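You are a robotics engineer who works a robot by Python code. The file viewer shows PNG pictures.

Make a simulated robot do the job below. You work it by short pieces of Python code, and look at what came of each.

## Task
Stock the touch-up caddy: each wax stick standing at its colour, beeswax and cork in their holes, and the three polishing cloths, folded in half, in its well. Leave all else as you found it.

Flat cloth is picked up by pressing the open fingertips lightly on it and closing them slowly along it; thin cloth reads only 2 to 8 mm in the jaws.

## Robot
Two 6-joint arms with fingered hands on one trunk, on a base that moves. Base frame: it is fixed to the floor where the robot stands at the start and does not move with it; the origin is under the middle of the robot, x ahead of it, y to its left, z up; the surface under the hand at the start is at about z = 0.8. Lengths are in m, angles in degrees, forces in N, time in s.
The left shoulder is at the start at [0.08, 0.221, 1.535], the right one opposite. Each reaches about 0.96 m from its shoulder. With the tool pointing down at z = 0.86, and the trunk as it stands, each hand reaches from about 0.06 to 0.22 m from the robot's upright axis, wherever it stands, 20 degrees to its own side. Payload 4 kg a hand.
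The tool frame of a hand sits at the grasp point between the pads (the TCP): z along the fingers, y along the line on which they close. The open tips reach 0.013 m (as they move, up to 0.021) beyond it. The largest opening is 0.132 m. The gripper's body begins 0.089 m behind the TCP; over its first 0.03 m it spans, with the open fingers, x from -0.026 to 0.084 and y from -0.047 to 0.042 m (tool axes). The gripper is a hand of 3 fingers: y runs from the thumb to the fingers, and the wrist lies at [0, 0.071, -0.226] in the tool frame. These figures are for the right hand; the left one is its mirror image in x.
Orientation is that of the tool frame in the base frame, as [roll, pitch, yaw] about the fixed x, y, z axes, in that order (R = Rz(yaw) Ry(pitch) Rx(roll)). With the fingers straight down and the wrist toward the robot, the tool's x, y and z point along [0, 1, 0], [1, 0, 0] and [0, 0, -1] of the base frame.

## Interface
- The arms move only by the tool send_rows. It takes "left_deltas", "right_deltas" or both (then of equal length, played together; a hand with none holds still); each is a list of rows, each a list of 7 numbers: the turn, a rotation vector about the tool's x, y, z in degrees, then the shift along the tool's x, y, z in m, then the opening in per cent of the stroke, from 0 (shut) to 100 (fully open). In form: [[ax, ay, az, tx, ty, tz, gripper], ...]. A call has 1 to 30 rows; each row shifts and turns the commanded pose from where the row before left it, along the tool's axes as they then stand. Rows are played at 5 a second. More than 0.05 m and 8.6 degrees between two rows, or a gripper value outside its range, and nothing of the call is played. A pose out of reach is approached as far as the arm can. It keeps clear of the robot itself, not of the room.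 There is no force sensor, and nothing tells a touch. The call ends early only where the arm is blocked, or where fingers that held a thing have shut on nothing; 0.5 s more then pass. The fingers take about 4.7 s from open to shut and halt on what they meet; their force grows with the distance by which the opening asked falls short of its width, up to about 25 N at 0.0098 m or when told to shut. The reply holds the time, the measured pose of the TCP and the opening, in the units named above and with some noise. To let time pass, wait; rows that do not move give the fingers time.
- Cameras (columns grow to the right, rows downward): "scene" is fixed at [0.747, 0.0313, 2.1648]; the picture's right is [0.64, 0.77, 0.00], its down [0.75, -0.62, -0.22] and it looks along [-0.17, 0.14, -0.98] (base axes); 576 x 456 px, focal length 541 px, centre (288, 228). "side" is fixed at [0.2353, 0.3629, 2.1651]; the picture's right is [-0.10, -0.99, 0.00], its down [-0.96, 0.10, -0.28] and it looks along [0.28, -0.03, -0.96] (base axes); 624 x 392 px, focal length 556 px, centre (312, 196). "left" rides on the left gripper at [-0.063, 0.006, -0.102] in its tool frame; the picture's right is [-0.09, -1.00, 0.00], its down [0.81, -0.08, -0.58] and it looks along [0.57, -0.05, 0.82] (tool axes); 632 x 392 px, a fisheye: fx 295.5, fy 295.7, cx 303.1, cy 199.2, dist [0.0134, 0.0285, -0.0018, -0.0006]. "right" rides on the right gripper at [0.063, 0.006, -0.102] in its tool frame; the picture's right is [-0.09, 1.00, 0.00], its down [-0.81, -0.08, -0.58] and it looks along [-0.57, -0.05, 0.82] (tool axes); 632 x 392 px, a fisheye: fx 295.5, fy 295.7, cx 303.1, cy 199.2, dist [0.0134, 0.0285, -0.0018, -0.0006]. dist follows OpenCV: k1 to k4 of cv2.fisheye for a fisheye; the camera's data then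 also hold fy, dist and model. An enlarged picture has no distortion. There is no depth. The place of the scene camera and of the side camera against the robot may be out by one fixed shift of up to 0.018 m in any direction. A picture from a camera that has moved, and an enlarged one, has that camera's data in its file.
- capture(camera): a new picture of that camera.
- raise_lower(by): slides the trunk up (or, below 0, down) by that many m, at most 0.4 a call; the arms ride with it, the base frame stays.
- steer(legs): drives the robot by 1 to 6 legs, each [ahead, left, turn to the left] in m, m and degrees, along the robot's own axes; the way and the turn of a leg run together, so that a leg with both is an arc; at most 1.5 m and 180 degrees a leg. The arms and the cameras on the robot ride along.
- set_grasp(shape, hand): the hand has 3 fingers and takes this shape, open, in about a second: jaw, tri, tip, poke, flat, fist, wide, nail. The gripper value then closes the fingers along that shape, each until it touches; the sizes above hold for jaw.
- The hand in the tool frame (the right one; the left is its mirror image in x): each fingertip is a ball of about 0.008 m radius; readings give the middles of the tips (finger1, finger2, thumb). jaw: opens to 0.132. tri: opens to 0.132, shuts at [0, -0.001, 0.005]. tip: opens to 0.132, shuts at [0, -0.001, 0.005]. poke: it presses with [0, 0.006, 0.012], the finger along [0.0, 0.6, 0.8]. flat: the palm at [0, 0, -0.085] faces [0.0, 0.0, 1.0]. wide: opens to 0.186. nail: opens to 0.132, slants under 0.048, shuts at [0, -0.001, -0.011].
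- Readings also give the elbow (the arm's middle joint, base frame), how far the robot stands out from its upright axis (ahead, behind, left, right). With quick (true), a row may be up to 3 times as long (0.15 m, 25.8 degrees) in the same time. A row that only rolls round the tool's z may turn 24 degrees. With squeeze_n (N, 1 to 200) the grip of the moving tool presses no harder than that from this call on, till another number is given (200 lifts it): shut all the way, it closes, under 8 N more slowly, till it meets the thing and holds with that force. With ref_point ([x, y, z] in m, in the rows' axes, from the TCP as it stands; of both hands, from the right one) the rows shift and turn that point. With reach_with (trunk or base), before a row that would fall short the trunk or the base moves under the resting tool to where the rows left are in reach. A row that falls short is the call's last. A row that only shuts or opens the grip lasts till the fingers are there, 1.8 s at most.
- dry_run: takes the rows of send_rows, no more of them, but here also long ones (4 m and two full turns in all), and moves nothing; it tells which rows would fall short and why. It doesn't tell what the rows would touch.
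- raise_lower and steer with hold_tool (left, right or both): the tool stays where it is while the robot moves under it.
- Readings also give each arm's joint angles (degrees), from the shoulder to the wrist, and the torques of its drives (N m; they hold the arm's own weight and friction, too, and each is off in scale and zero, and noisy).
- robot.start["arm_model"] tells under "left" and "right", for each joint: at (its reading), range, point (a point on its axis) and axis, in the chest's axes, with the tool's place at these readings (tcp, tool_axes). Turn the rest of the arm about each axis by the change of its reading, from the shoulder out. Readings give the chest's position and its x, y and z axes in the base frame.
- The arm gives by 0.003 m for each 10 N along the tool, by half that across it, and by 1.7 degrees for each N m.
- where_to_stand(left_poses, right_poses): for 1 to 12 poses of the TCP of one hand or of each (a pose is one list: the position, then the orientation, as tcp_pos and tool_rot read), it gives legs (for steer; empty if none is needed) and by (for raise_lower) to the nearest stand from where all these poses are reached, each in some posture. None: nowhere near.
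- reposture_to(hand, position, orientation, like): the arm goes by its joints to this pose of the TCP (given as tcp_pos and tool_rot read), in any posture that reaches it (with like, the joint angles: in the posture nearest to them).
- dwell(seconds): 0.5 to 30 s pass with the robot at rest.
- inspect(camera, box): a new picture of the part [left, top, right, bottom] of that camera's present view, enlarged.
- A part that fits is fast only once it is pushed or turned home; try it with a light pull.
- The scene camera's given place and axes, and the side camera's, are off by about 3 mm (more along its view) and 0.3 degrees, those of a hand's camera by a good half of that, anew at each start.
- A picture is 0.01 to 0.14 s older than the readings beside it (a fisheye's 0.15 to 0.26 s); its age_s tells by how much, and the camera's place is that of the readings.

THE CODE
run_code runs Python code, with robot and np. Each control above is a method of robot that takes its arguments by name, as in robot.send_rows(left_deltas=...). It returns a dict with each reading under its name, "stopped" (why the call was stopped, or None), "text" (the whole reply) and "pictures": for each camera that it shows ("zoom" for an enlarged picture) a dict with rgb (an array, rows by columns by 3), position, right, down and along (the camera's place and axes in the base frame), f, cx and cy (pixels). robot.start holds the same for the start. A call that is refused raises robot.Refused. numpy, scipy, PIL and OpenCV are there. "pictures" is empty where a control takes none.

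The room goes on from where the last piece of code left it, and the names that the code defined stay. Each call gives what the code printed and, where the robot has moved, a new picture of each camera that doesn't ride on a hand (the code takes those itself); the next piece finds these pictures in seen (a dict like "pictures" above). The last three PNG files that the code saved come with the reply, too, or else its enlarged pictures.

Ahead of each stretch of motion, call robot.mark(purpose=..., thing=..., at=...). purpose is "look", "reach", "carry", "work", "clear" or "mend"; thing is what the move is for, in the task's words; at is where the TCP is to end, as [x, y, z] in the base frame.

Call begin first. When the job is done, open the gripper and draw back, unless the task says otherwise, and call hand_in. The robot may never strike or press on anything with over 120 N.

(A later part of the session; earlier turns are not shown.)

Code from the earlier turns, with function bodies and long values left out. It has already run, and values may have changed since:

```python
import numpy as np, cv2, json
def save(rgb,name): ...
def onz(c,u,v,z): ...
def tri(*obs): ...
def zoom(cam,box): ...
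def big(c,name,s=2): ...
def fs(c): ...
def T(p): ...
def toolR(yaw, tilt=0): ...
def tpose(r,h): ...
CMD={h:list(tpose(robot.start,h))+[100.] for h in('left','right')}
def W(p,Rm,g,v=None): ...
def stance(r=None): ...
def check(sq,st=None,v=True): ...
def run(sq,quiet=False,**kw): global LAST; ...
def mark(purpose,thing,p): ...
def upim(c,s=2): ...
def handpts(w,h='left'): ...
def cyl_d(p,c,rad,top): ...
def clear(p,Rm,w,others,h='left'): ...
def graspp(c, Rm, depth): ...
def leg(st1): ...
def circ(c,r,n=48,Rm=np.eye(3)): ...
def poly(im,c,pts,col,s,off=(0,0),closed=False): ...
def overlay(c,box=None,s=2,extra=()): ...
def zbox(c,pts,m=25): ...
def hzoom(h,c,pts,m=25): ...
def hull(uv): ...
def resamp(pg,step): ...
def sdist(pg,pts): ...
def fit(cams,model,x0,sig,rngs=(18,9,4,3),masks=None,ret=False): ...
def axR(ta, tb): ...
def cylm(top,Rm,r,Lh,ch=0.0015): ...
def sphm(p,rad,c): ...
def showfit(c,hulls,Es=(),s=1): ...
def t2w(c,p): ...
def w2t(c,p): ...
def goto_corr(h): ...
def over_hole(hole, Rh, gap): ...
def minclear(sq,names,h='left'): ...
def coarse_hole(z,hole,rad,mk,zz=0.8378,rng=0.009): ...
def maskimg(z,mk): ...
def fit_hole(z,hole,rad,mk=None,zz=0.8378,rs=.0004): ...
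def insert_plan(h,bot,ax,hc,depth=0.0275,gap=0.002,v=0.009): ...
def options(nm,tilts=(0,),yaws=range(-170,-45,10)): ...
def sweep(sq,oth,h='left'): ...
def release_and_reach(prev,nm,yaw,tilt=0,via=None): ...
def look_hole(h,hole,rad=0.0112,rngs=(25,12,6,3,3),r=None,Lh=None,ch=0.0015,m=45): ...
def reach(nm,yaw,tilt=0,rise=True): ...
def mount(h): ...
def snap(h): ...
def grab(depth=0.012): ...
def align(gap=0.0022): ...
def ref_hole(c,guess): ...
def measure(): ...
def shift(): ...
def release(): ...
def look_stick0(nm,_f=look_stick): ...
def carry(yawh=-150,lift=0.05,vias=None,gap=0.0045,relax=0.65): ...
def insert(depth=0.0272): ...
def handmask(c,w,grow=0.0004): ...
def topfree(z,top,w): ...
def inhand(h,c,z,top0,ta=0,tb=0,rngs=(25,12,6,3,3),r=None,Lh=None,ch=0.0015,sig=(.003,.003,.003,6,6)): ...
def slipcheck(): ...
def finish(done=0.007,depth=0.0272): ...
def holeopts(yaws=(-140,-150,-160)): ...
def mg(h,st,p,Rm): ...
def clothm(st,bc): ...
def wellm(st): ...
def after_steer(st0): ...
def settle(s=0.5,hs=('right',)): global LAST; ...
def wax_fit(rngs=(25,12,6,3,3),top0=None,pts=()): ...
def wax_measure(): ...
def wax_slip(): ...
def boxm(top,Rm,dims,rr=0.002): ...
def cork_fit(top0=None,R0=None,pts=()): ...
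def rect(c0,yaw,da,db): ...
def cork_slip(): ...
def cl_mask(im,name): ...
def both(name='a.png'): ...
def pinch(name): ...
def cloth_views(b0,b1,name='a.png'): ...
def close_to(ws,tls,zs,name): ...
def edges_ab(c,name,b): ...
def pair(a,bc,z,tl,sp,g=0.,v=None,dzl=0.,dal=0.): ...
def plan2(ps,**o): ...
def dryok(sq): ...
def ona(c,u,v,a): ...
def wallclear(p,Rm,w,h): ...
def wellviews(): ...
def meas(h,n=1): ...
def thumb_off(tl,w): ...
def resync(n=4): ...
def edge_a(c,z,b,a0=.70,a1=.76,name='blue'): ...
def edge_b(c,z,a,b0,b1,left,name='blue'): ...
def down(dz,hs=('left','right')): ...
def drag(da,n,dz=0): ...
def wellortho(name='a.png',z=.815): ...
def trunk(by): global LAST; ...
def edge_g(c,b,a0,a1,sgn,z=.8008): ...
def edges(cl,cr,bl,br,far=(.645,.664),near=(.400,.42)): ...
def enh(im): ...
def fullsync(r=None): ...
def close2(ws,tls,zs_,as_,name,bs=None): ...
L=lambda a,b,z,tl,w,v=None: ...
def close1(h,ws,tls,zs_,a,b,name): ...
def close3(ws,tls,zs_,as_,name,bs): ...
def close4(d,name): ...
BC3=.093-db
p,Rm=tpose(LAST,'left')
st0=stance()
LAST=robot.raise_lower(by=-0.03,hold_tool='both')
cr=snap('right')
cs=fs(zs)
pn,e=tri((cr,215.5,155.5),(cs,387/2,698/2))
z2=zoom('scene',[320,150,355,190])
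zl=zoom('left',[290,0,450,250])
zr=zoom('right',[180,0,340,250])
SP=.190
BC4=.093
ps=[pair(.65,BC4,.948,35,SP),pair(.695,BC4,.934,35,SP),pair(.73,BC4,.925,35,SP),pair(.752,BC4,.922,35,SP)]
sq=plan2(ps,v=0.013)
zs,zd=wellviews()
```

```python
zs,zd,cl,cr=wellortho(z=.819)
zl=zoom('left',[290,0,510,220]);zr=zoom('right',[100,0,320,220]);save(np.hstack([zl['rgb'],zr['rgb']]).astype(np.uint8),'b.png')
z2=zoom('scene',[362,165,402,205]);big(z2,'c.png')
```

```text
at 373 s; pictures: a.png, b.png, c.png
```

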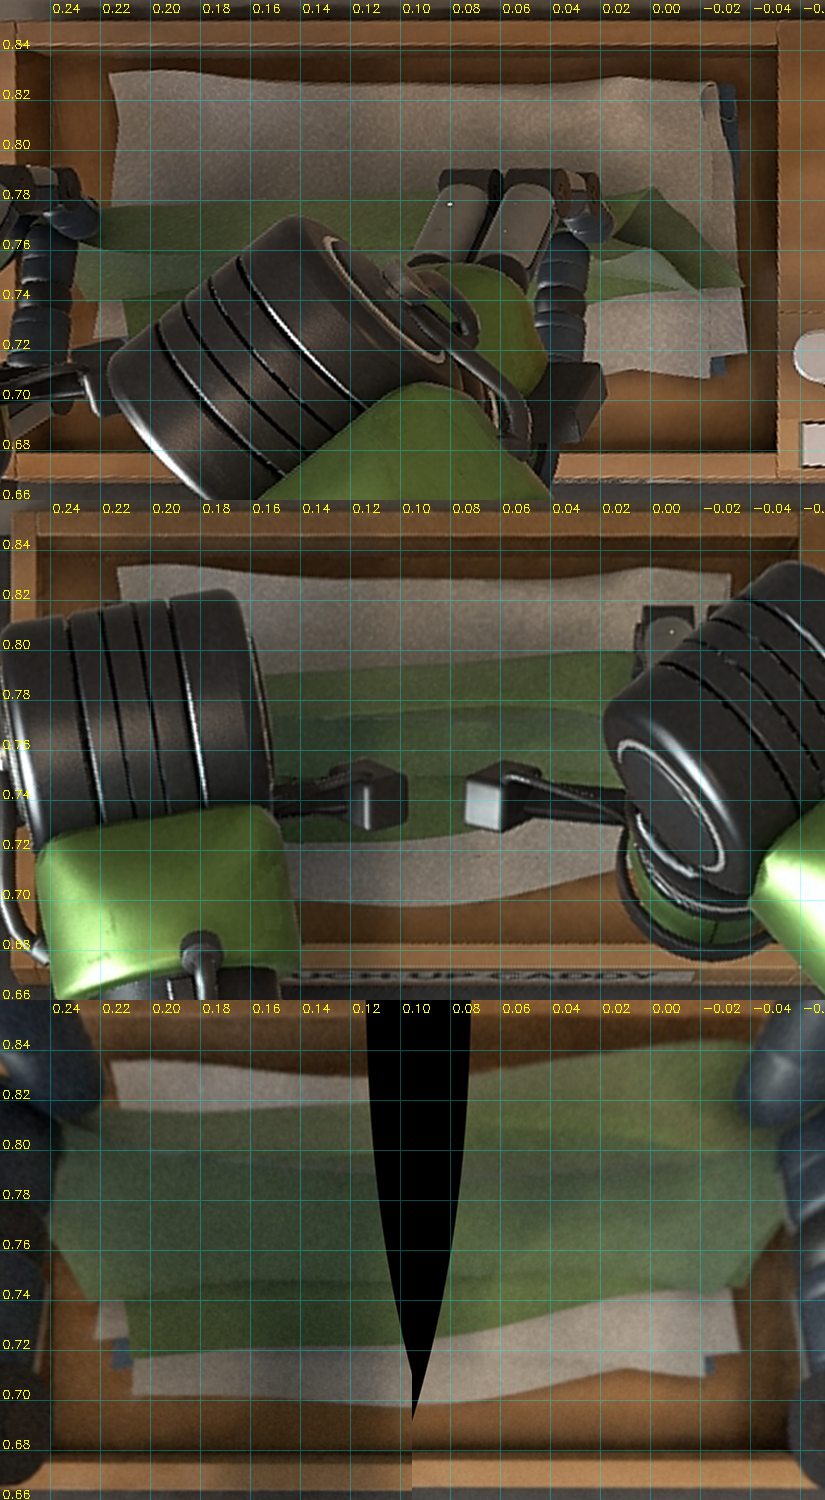

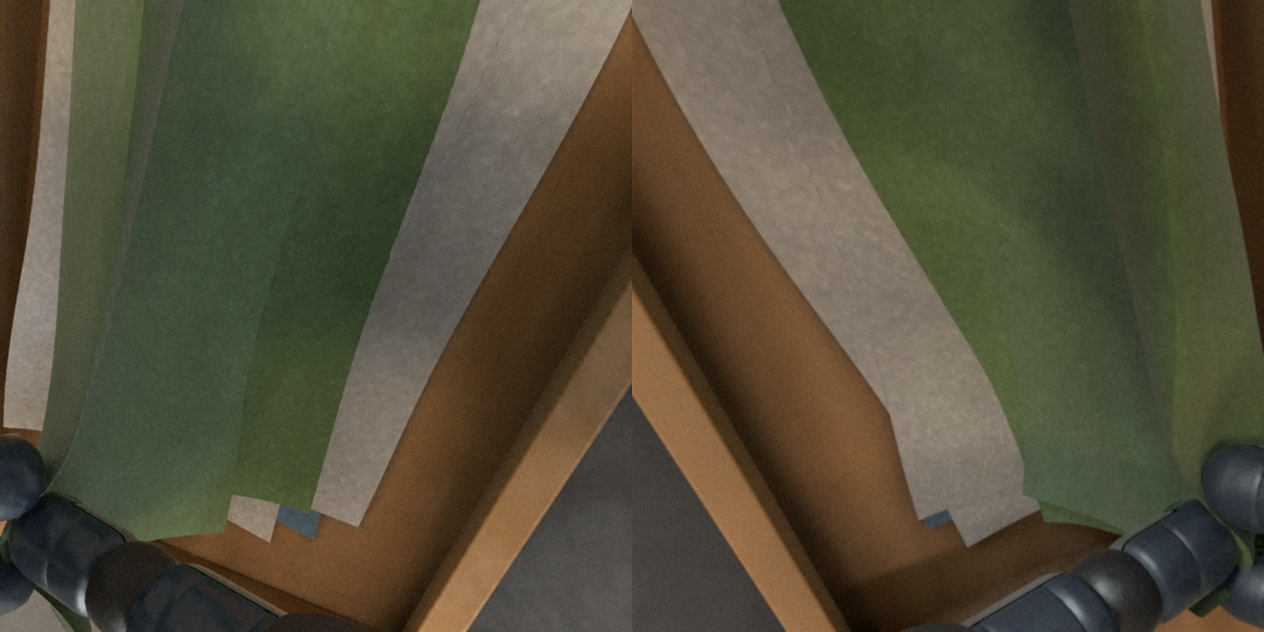

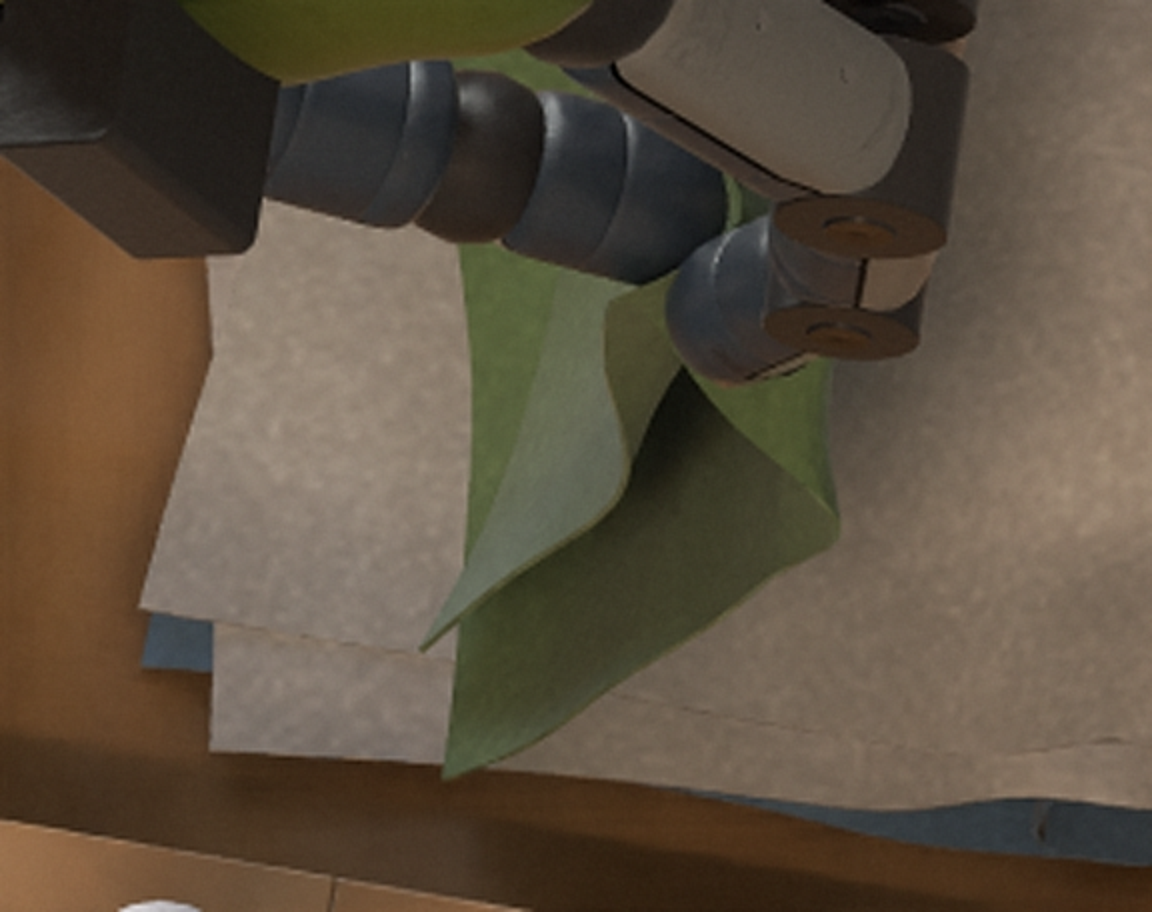

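```python
sq=plan2([pair(.742,BC4,.9255,35,SP),pair(.712,BC4,.9255,35,SP)],v=0.007);check(sq);assert dryok(sq)
mark('work','green polishing cloth',[.712,BC4,.9255]);run(sq);settle(0.5,())
zs,zd,cl,cr=wellortho(z=.819)
zl=zoom('left',[290,0,510,220]);zr=zoom('right',[100,0,320,220]);save(np.hstack([zl['rgb'],zr['rgb']]).astype(np.uint8),'b.png')
z2=zoom('scene',[352,165,392,205]);big(z2,'c.png')
```

```text
left 8 margins [19, 18, 18, 18, 18, 18, 18, 18] end [ 11.  -5.  98.  -1. -97. -11.]
right 8 margins [25, 24, 24, 24, 23, 23, 23, 23] end [-43.  13.  75.   3. -92.  43.]
left [0.7119 0.188  0.9249] err mm [-0.1 -0.  -0.6] deg [ 0.   -0.1   0.14] w 0.0058 q [10.8, -6.3, 0.0, 98.6, -0.9, -97.1, -10.8]
right [ 0.712  -0.002   0.9254] err mm [-0.   0.  -0.1] deg [-0.1   0.   -0.16] w 0.0058 q [-43.4, 12.5, 0.0, 76.7, 3.3, -92.8, 43.7]
t 375.9 stopped None stance [ 0.2235 -0.0963 -0.1573  1.552 ]
t 376.4 stopped None stance [ 0.2235 -0.0963 -0.1573  1.552 ]
at 376 s; pictures: scene, side, a.png, b.png, c.png
```

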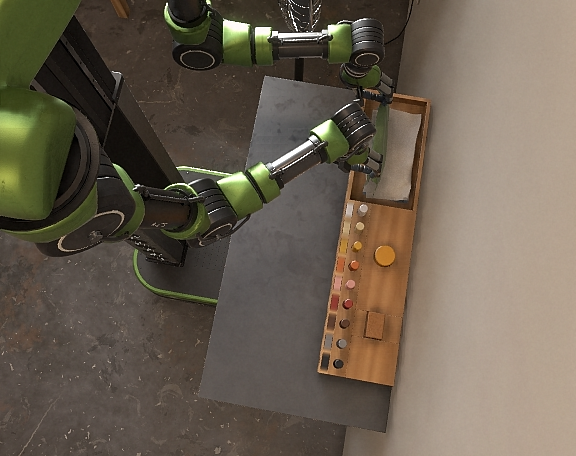

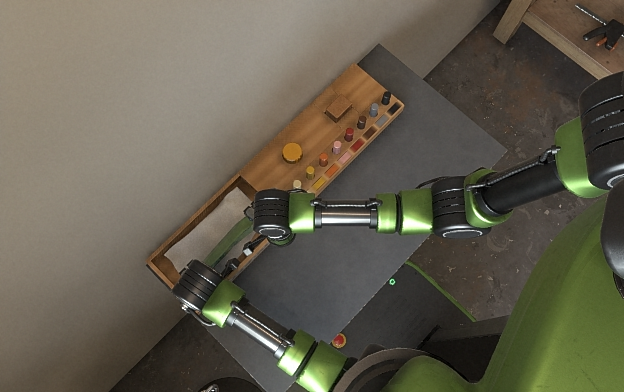

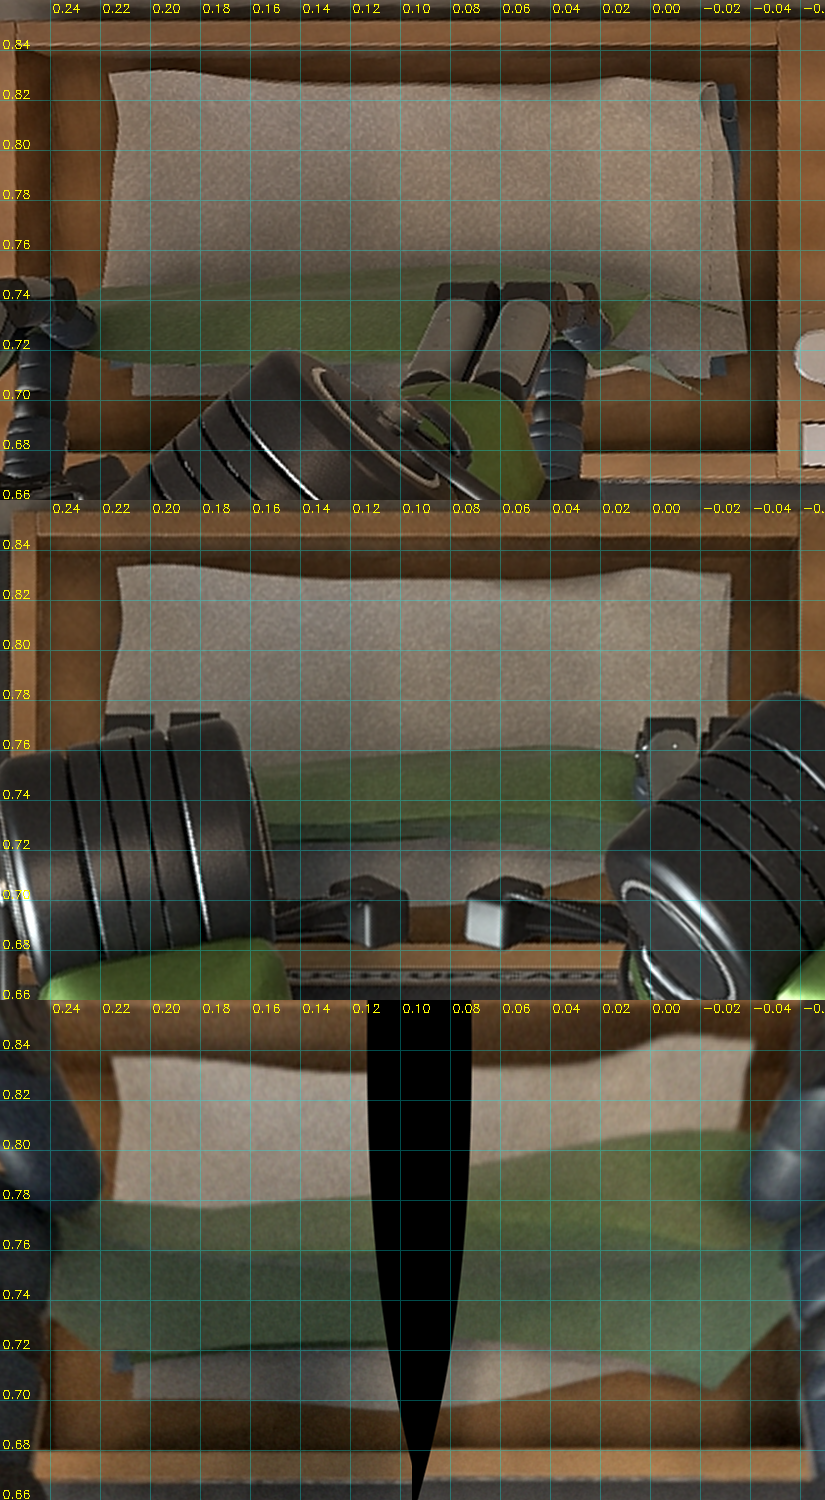

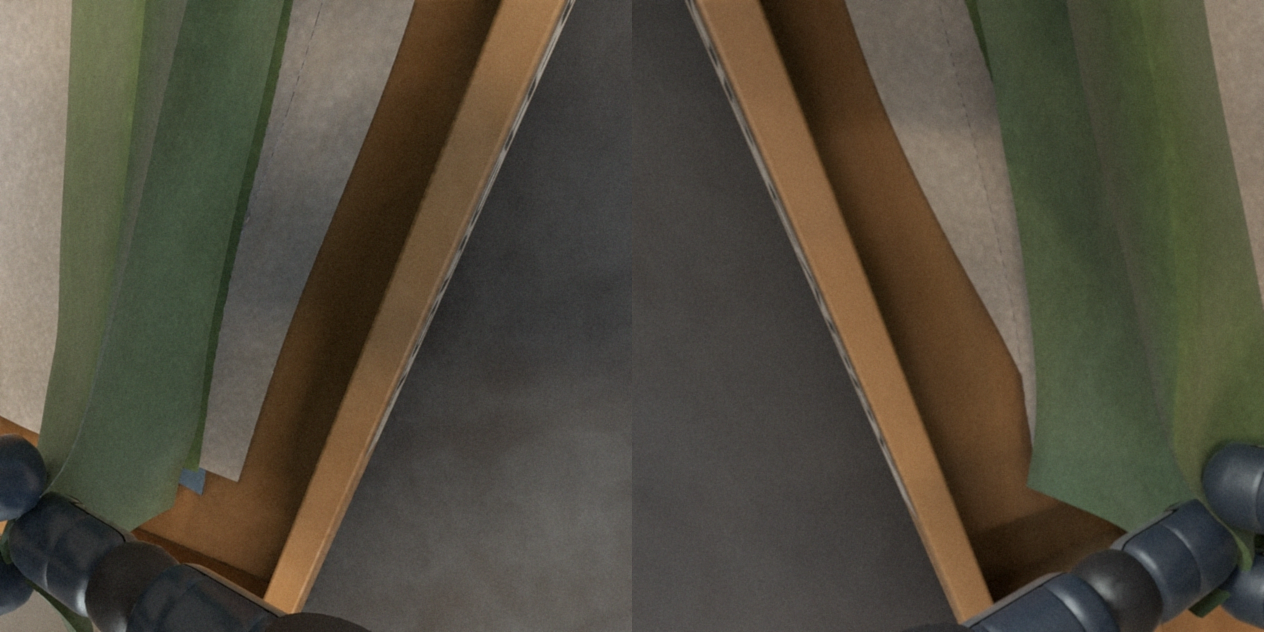

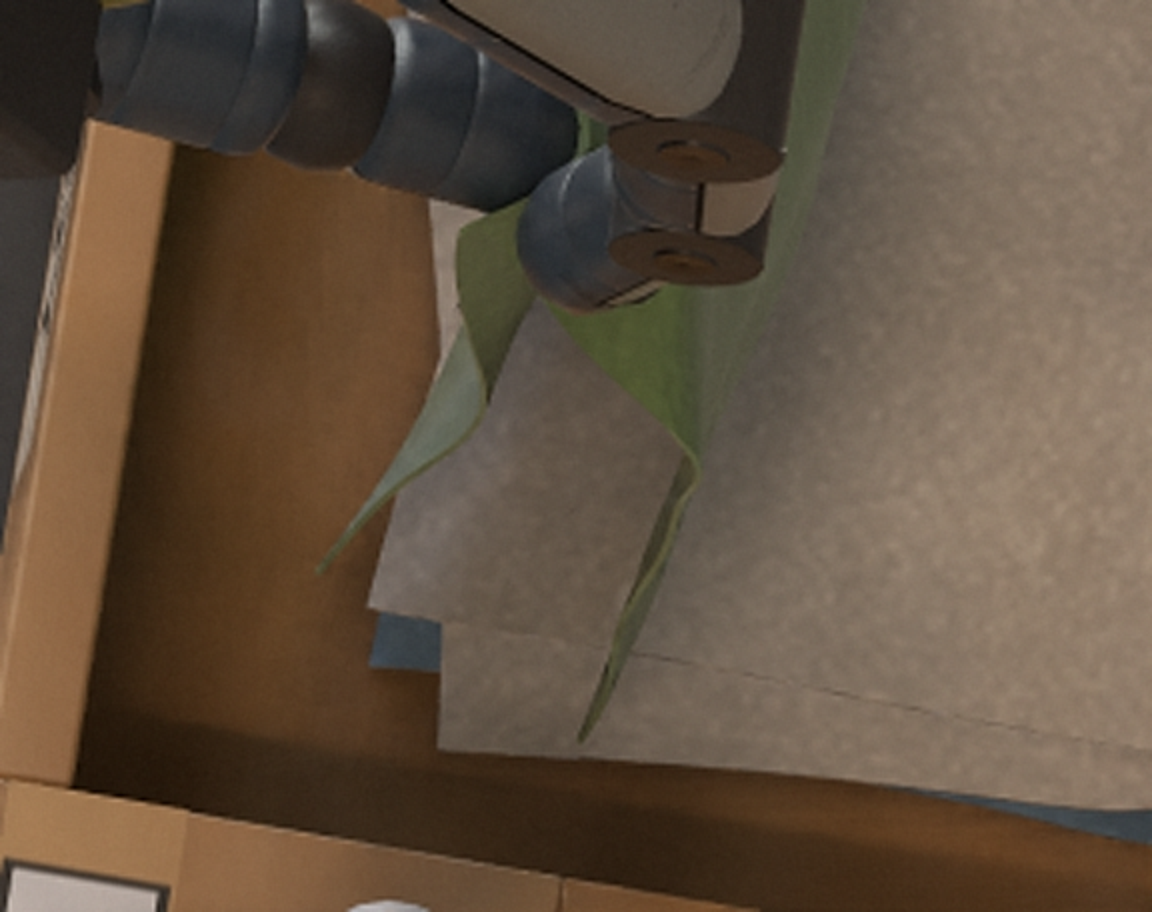

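```python
sq=plan2([pair(.703,BC4,.9305,35,SP,dzl=.003),pair(.692,BC4,.9305,35,SP,dzl=.004)],v=0.006);check(sq);assert dryok(sq)
mark('work','green polishing cloth',[.692,BC4,.932]);run(sq);settle(0.5,())
zs,zd,cl,cr=wellortho(z=.819)
zl=zoom('left',[290,0,510,220]);zr=zoom('right',[100,0,320,220]);save(np.hstack([zl['rgb'],zr['rgb']]).astype(np.uint8),'b.png')
z2=zoom('scene',[347,165,387,205]);big(z2,'c.png')
```

```text
left 6 margins [18, 17, 17, 16, 16, 16] end [ 12.  -9. 102.  -1. -99. -12.]
right 6 margins [22, 22, 21, 21, 21, 21] end [-45.  11.  79.   4. -94.  45.]
left [0.6917 0.1877 0.9343] err mm [-0.3 -0.3 -0.2] deg [ 0.   -0.1   0.14] w 0.0058 q [11.5, -9.3, 0.0, 103.1, -1.0, -98.5, -11.5]
right [ 0.692  -0.0022  0.9302] err mm [-0.  -0.2 -0.3] deg [-0.1   0.   -0.16] w 0.0058 q [-45.2, 10.1, 0.0, 80.7, 3.4, -94.3, 45.5]
t 378.0 stopped None stance [ 0.2235 -0.0963 -0.1573  1.552 ]
t 378.6 stopped None stance [ 0.2235 -0.0963 -0.1573  1.552 ]
at 379 s; pictures: scene, side, a.png, b.png, c.png
```

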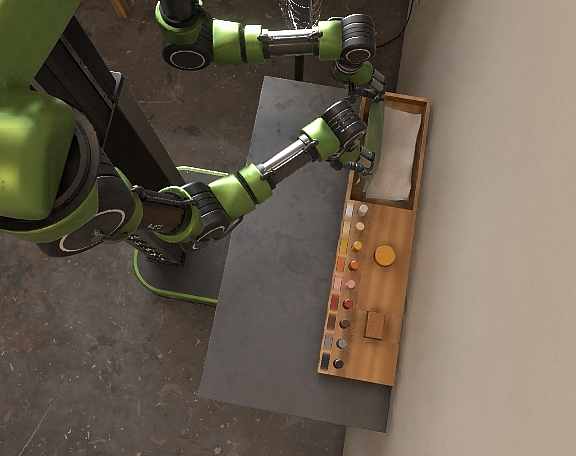

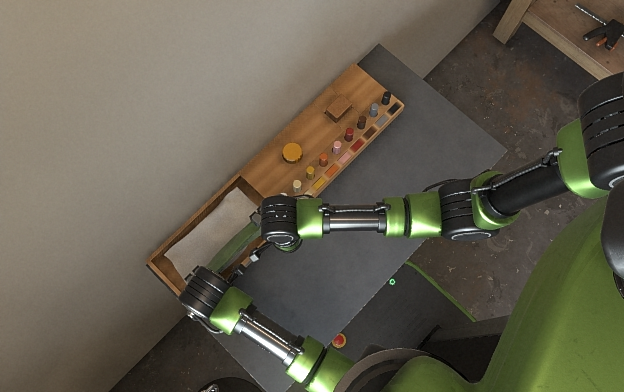

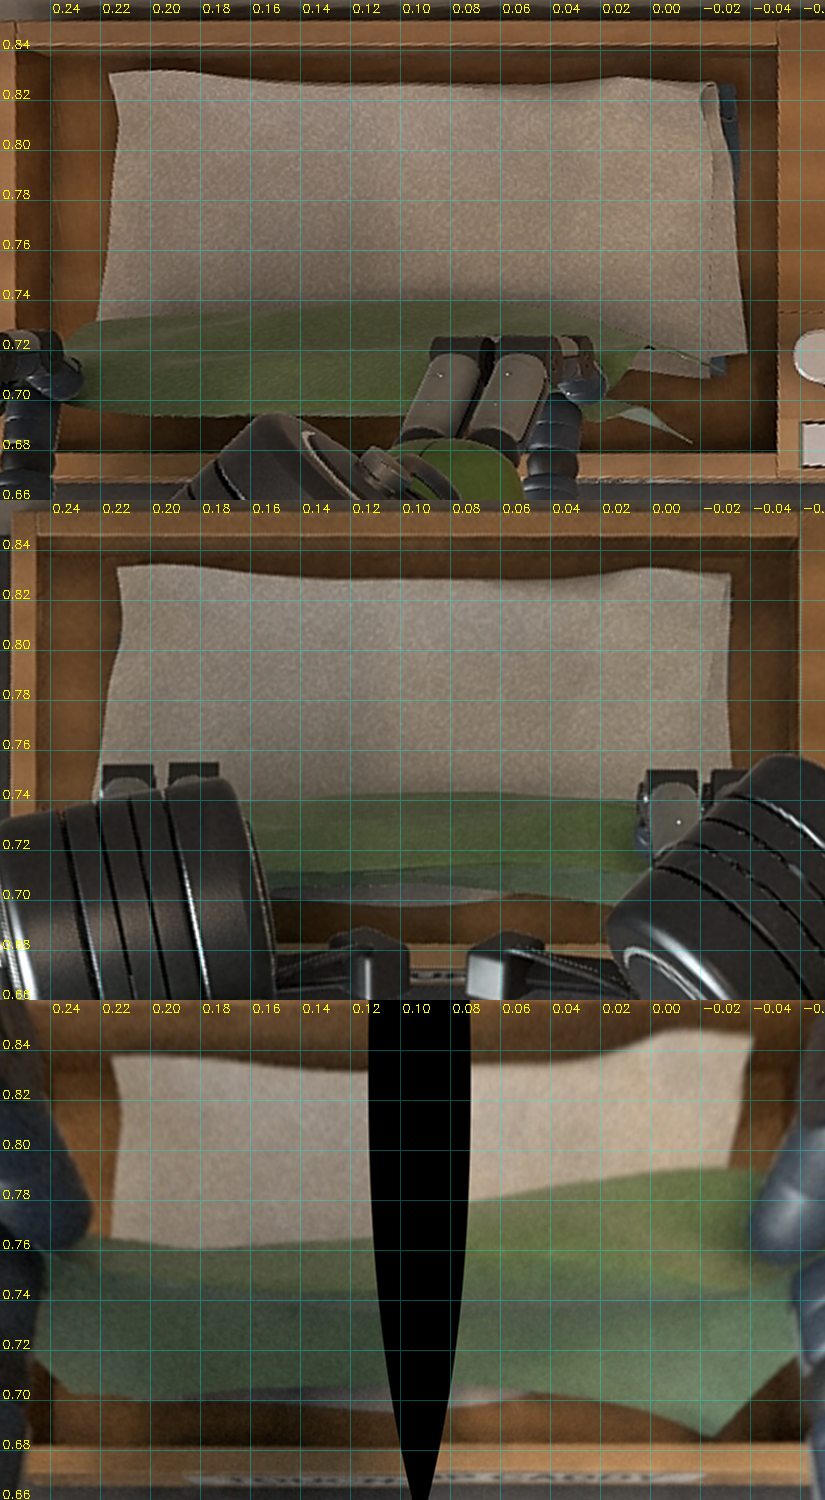

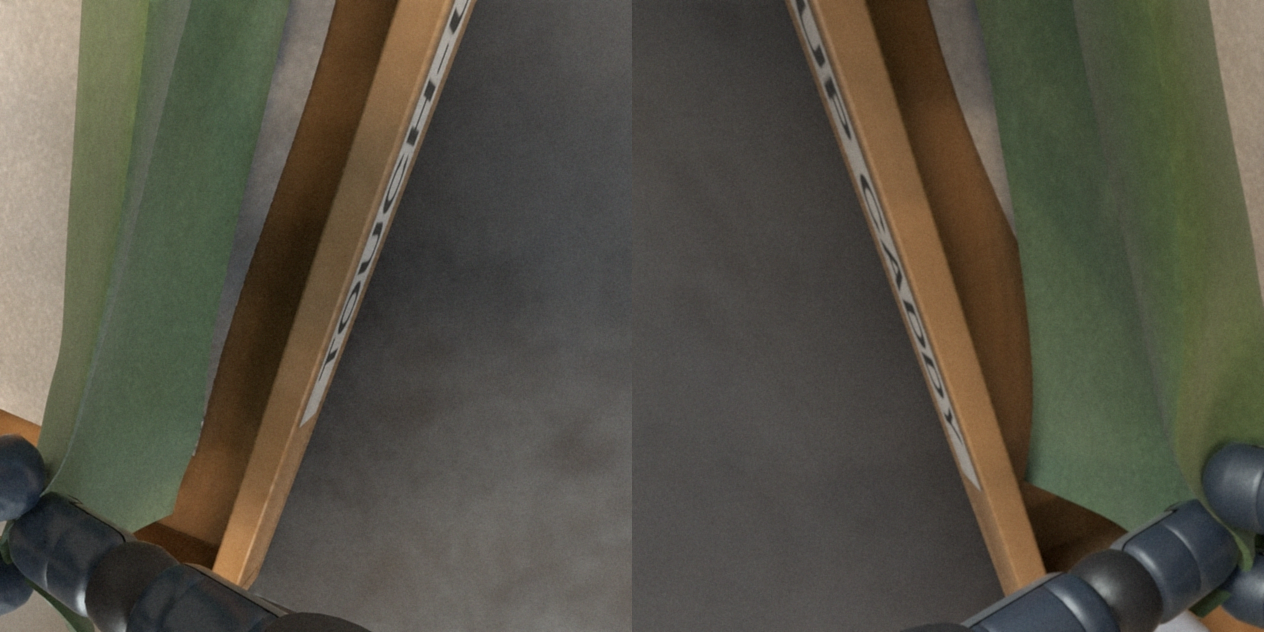

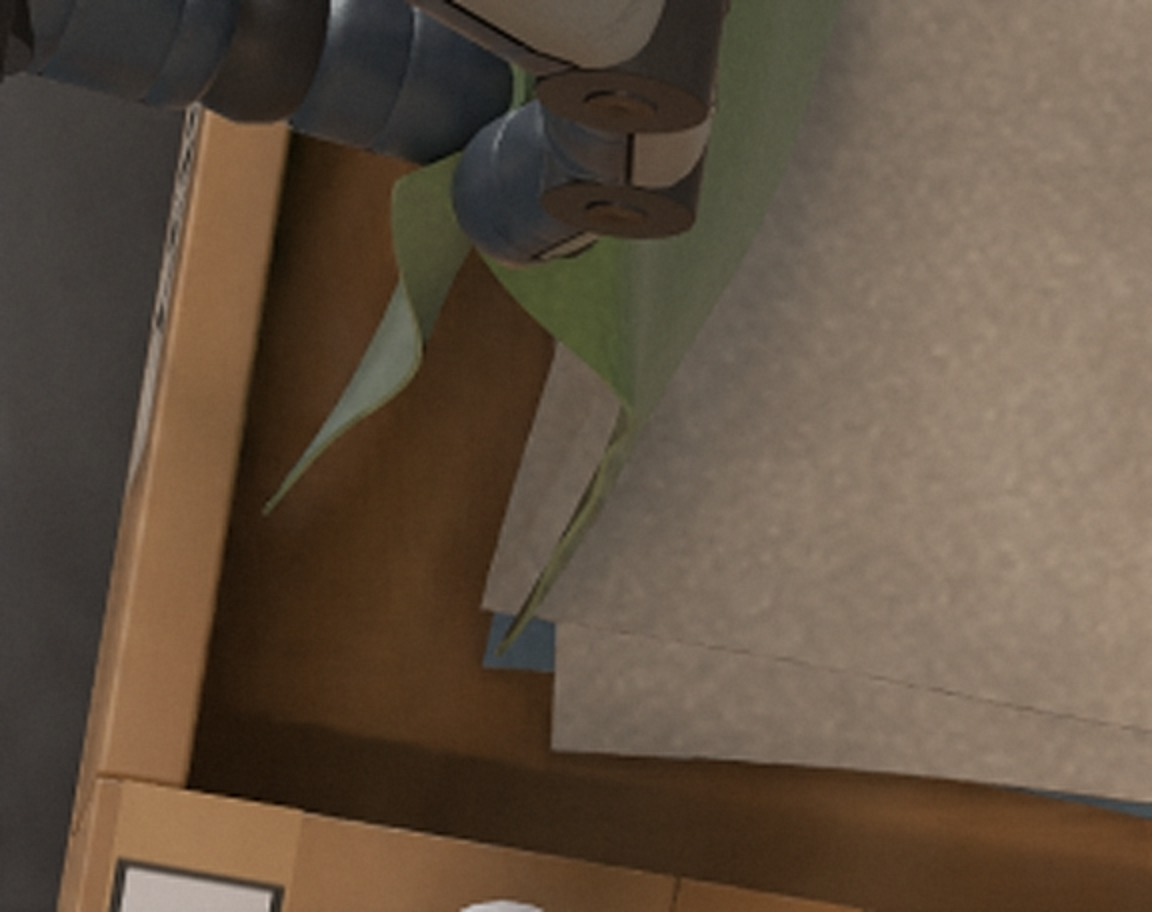

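```python
z2=zoom('scene',[350,85,410,185]);big(z2,'a.png');z3=zoom('side',[185,215,265,295]);big(z3,'b.png')
```

```text
at 379 s; pictures: a.png, b.png
```

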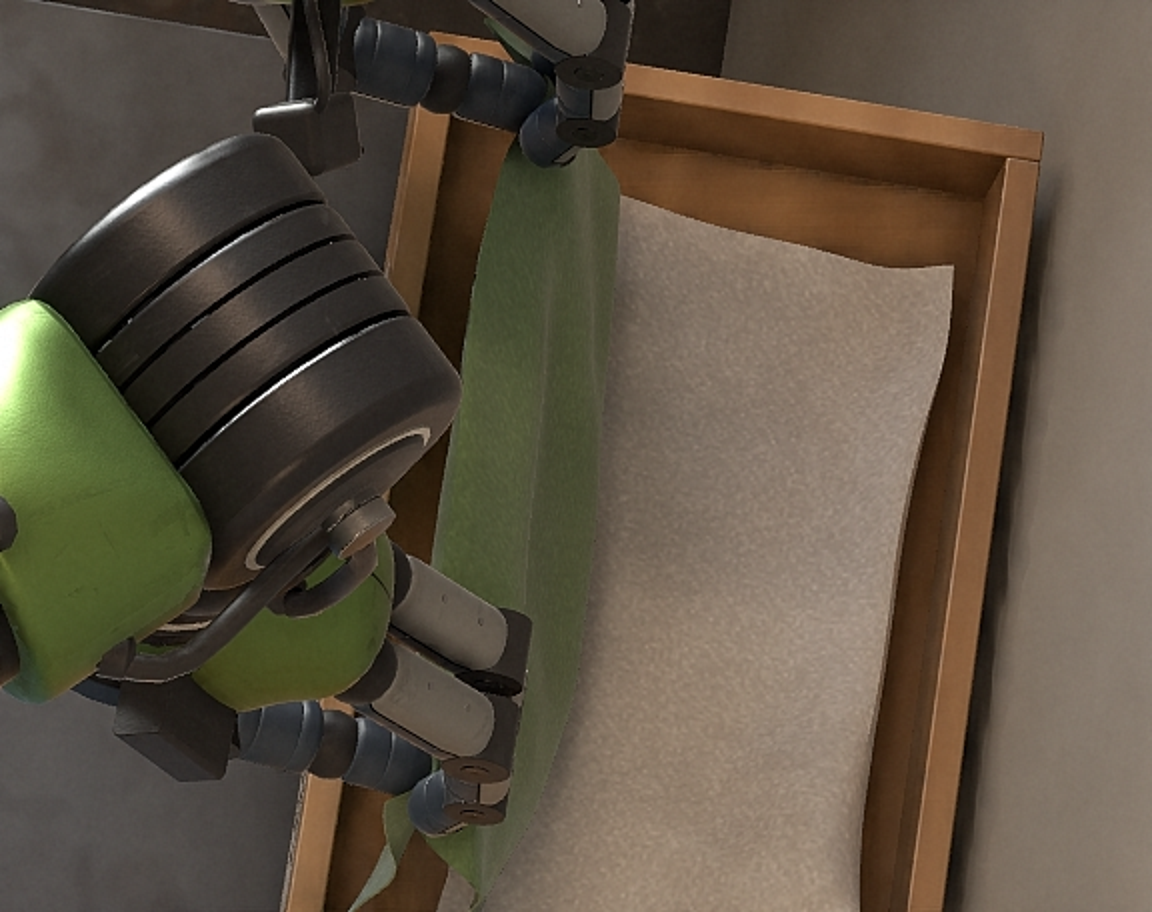

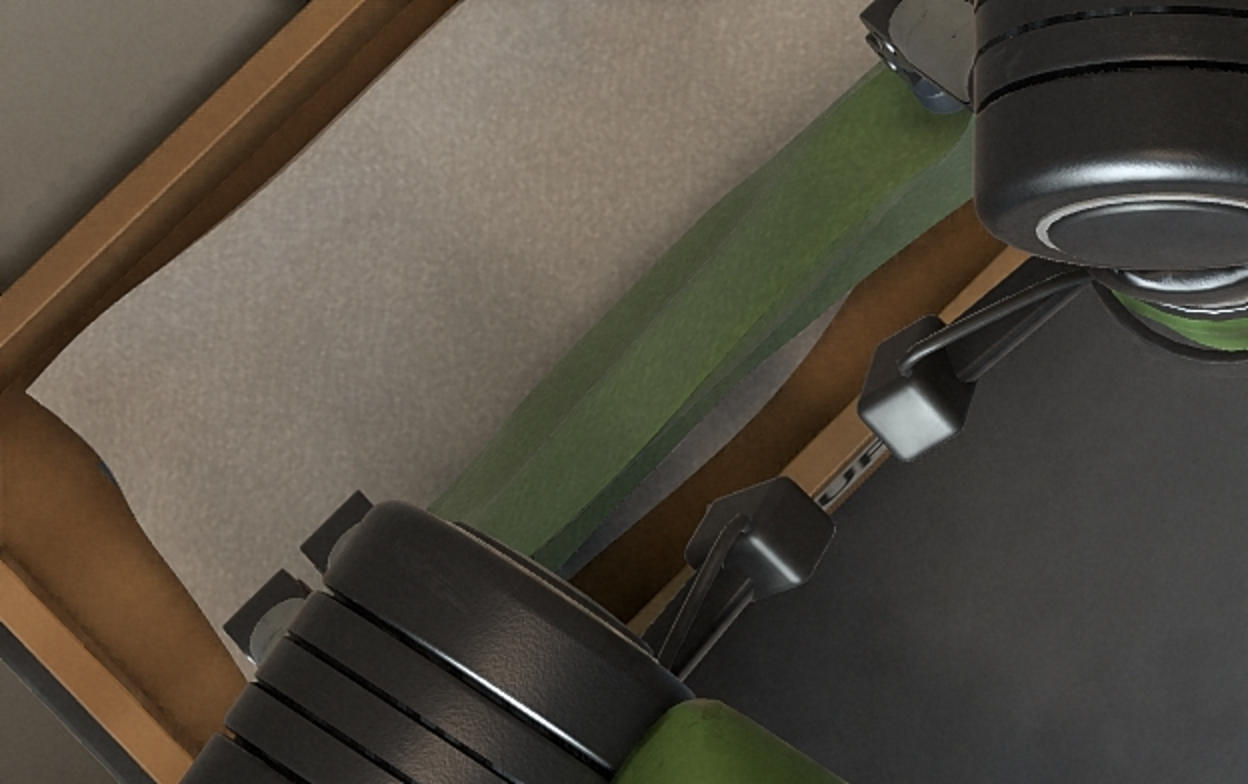

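```python
ps=[pair(.695,BC4,.921,35,SP,dzl=.001),pair(.704,BC4,.912,35,SP),pair(.725,BC4,.898,35,SP),pair(.752,BC4,.878,35,SP),pair(.777,BC4,.857,35,SP)]
sq=plan2(ps,v=0.009);check(sq);assert dryok(sq);print([wallclear(p,R_,0.008,'left')[0] for p,R_,g in sq['left']])
mark('carry','green polishing cloth',[.777,BC4,.857]);run(sq);settle(0.5,())
zs,zd,cl,cr=wellortho(z=.821);both('b.png')
z2=zoom('scene',[357,160,422,210]);big(z2,'c.png')
```

```text
left 15 margins [17, 18, 19, 20, 21, 22, 23, 24, 25, 26, 27, 28, 29, 31, 31] end [  9.   7.  72.  -1. -84.  -9.]
right 15 margins [22, 23, 24, 25, 26, 28, 29, 30, 32, 33, 35, 37, 39, 41, 40] end [-38.  28.  42.   3. -73.  37.]
[74, 67, 60, 56, 52, 48, 44, 40, 36, 32, 29, 28, 29, 31, 32]
left [0.7765 0.1875 0.8568] err mm [-0.5 -0.5 -0.2] deg [ 0.   -0.1   0.14] w 0.0058 q [9.0, 5.5, 0.0, 74.2, -0.8, -84.4, -8.9]
right [ 0.777  -0.002   0.8565] err mm [-0.   0.  -0.5] deg [-0.1   0.   -0.06] w 0.0058 q [-38.4, 26.0, 0.0, 44.8, 3.1, -74.6, 37.6]
t 382.3 stopped None stance [ 0.2235 -0.0963 -0.1573  1.552 ]
t 382.8 stopped None stance [ 0.2235 -0.0963 -0.1573  1.552 ]
at 383 s; pictures: scene, side, a.png, b.png, c.png
```

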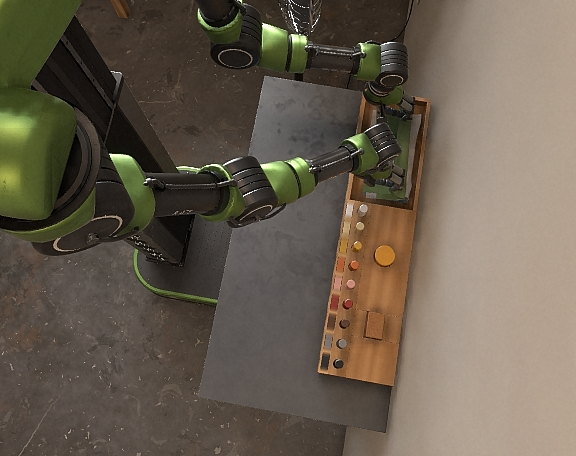

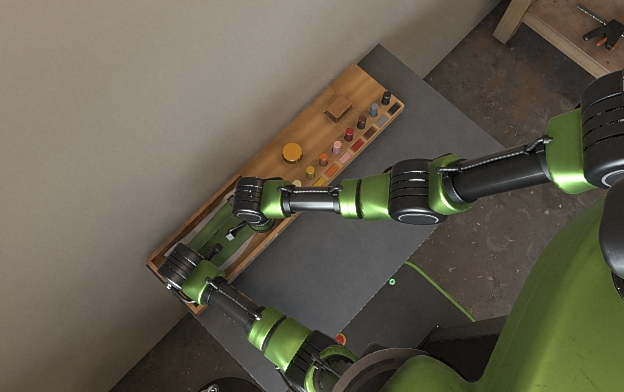

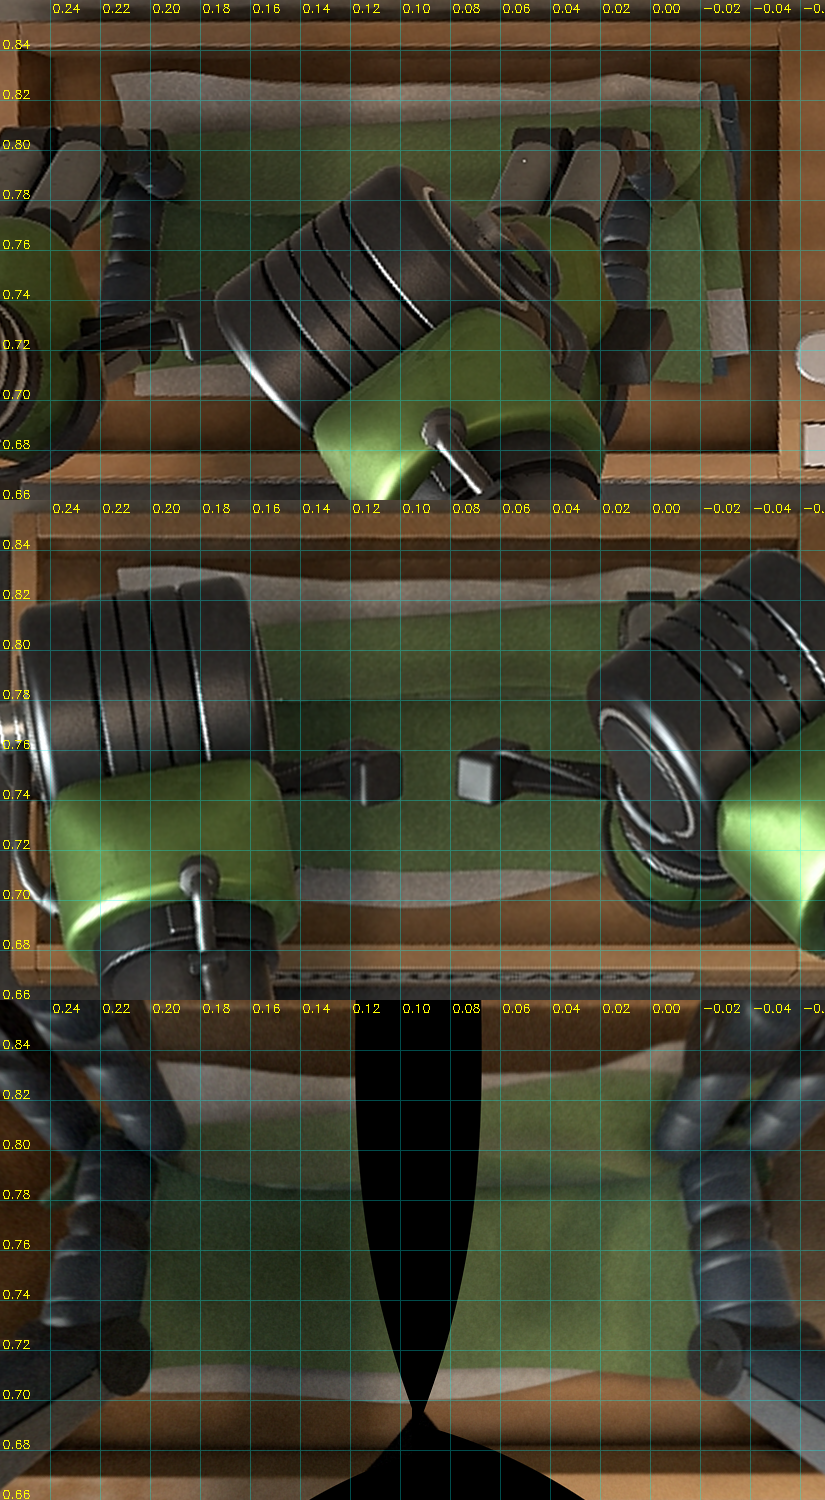

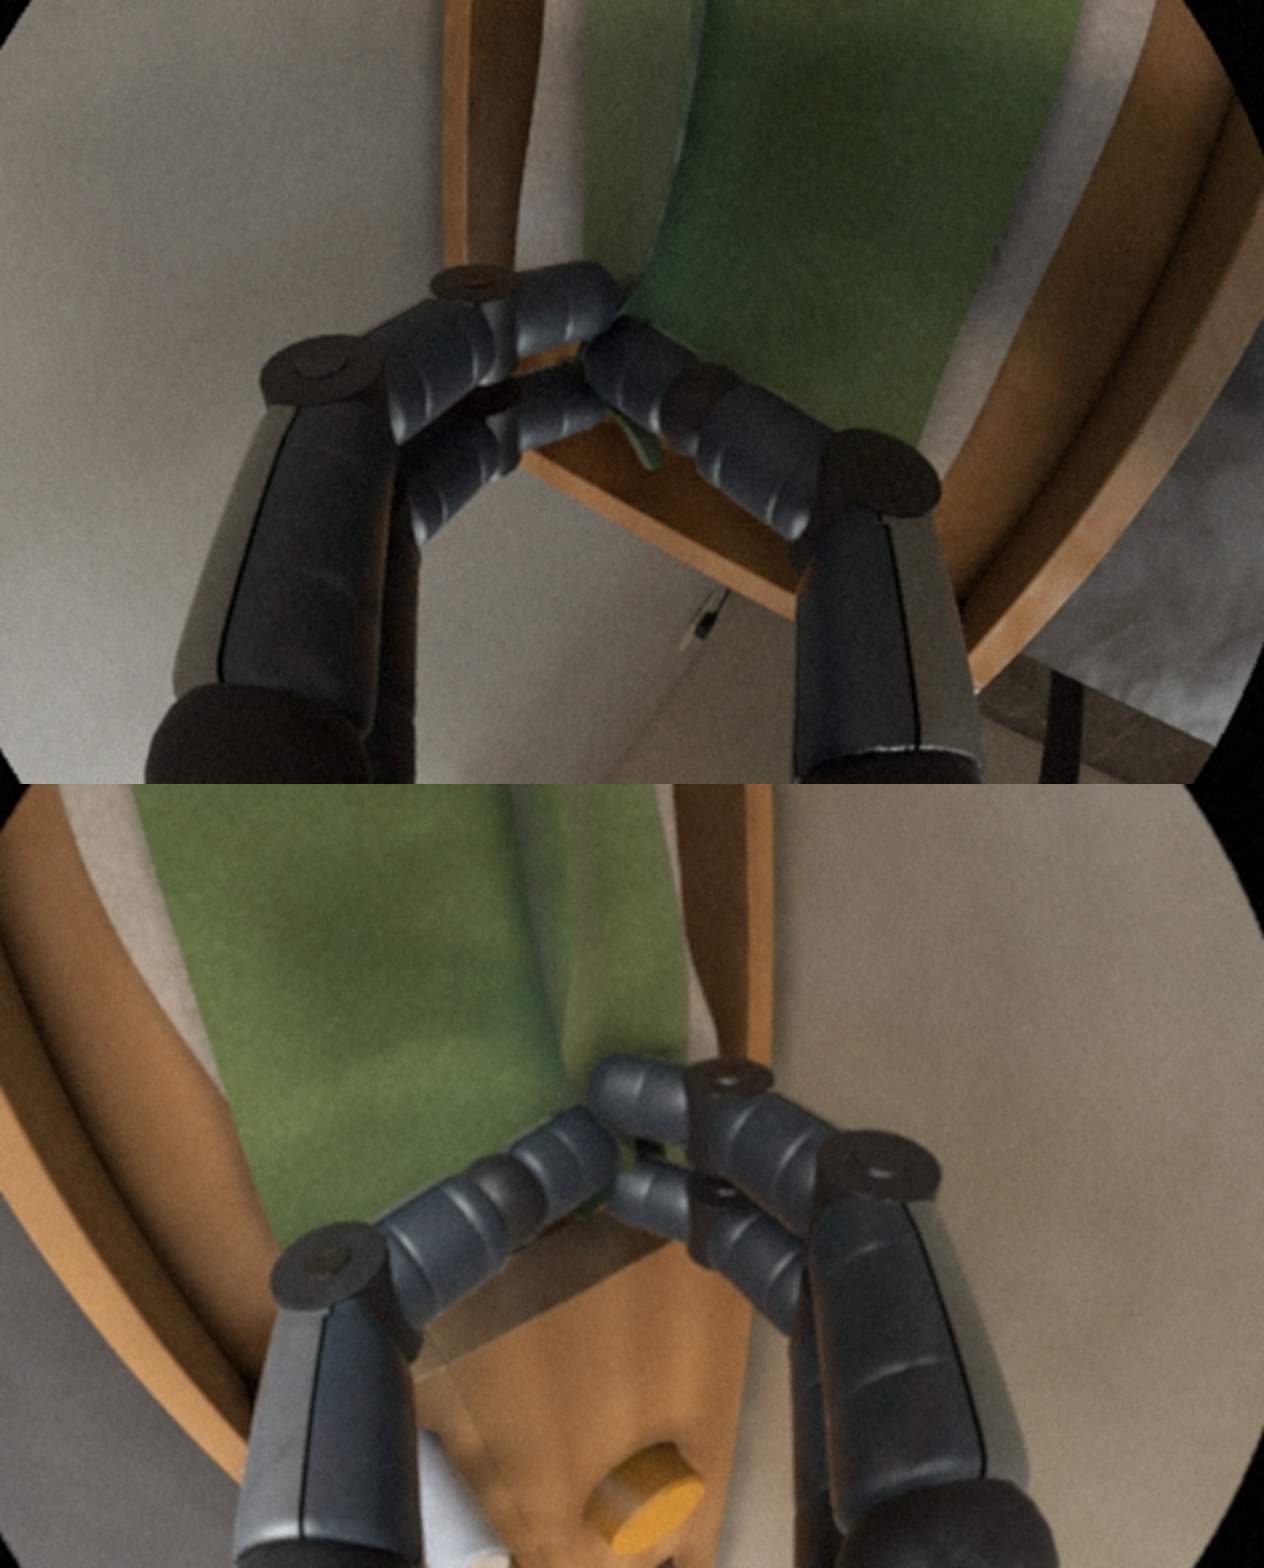

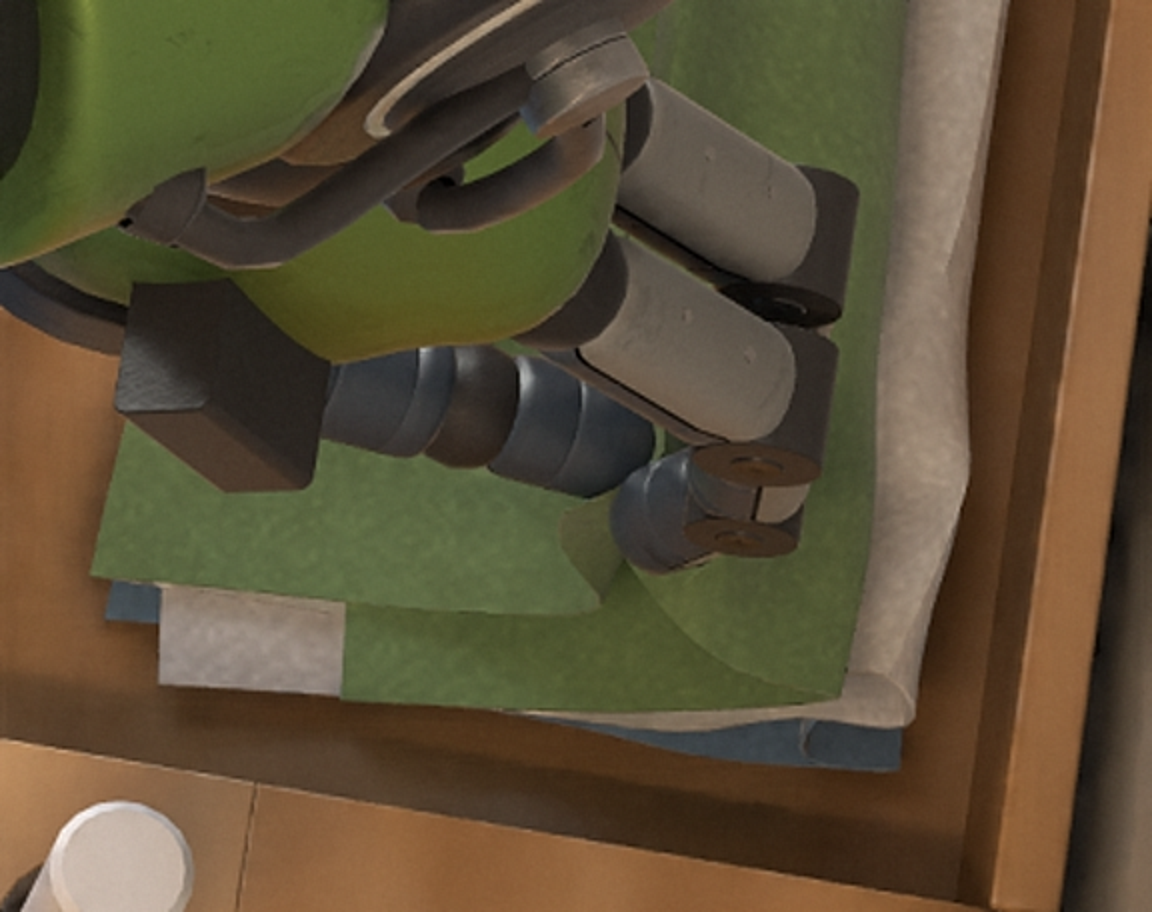

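```python
def pr(a,zl,zr,tl=35,sp=.19,bc=BC4,v=None,dal=0):
    s_=np.sqrt(sp**2-(zl-zr)**2);return W([a+dal,bc+s_/2,zl],toolR(0,tl),0.,v),W([a,bc-s_/2,zr],toolR(0,tl),0.,v)
ps=[pr(.745,.895,.891),pr(.712,.935,.923),pr(.692,.968,.949)]
sq=plan2(ps,v=0.014);check(sq);assert dryok(sq)
mark('mend','green polishing cloth',[.692,BC4,.958]);run(sq);settle(0.5,())
zs,zd,cl,cr=wellortho(z=.821);both('b.png')
z2=zoom('scene',[345,75,415,205]);big(z2,'c.png')
```

```text
left 12 margins [30, 28, 26, 24, 22, 21, 19, 17, 15, 13, 12, 11] end [  12.   -9.  108.   -1. -104.  -12.]
right 12 margins [40, 37, 35, 32, 30, 28, 26, 24, 22, 20, 19, 18] end [-45.  11.  83.   4. -97.  45.]
left [0.6916 0.1874 0.9681] err mm [-0.4 -0.2  0.1] deg [ 0.   -0.    0.14] w 0.0058 q [11.4, -9.4, 0.0, 108.7, -1.0, -104.2, -11.5]
right [ 0.6919 -0.0016  0.9488] err mm [-0.1 -0.  -0.2] deg [-0.1   0.   -0.16] w 0.0058 q [-45.2, 9.9, 0.0, 84.0, 3.5, -97.4, 45.7]
t 385.7 stopped None stance [ 0.2235 -0.0963 -0.1573  1.552 ]
t 386.2 stopped None stance [ 0.2235 -0.0963 -0.1573  1.552 ]
at 388 s; pictures: scene, side, a.png, b.png, c.png
```

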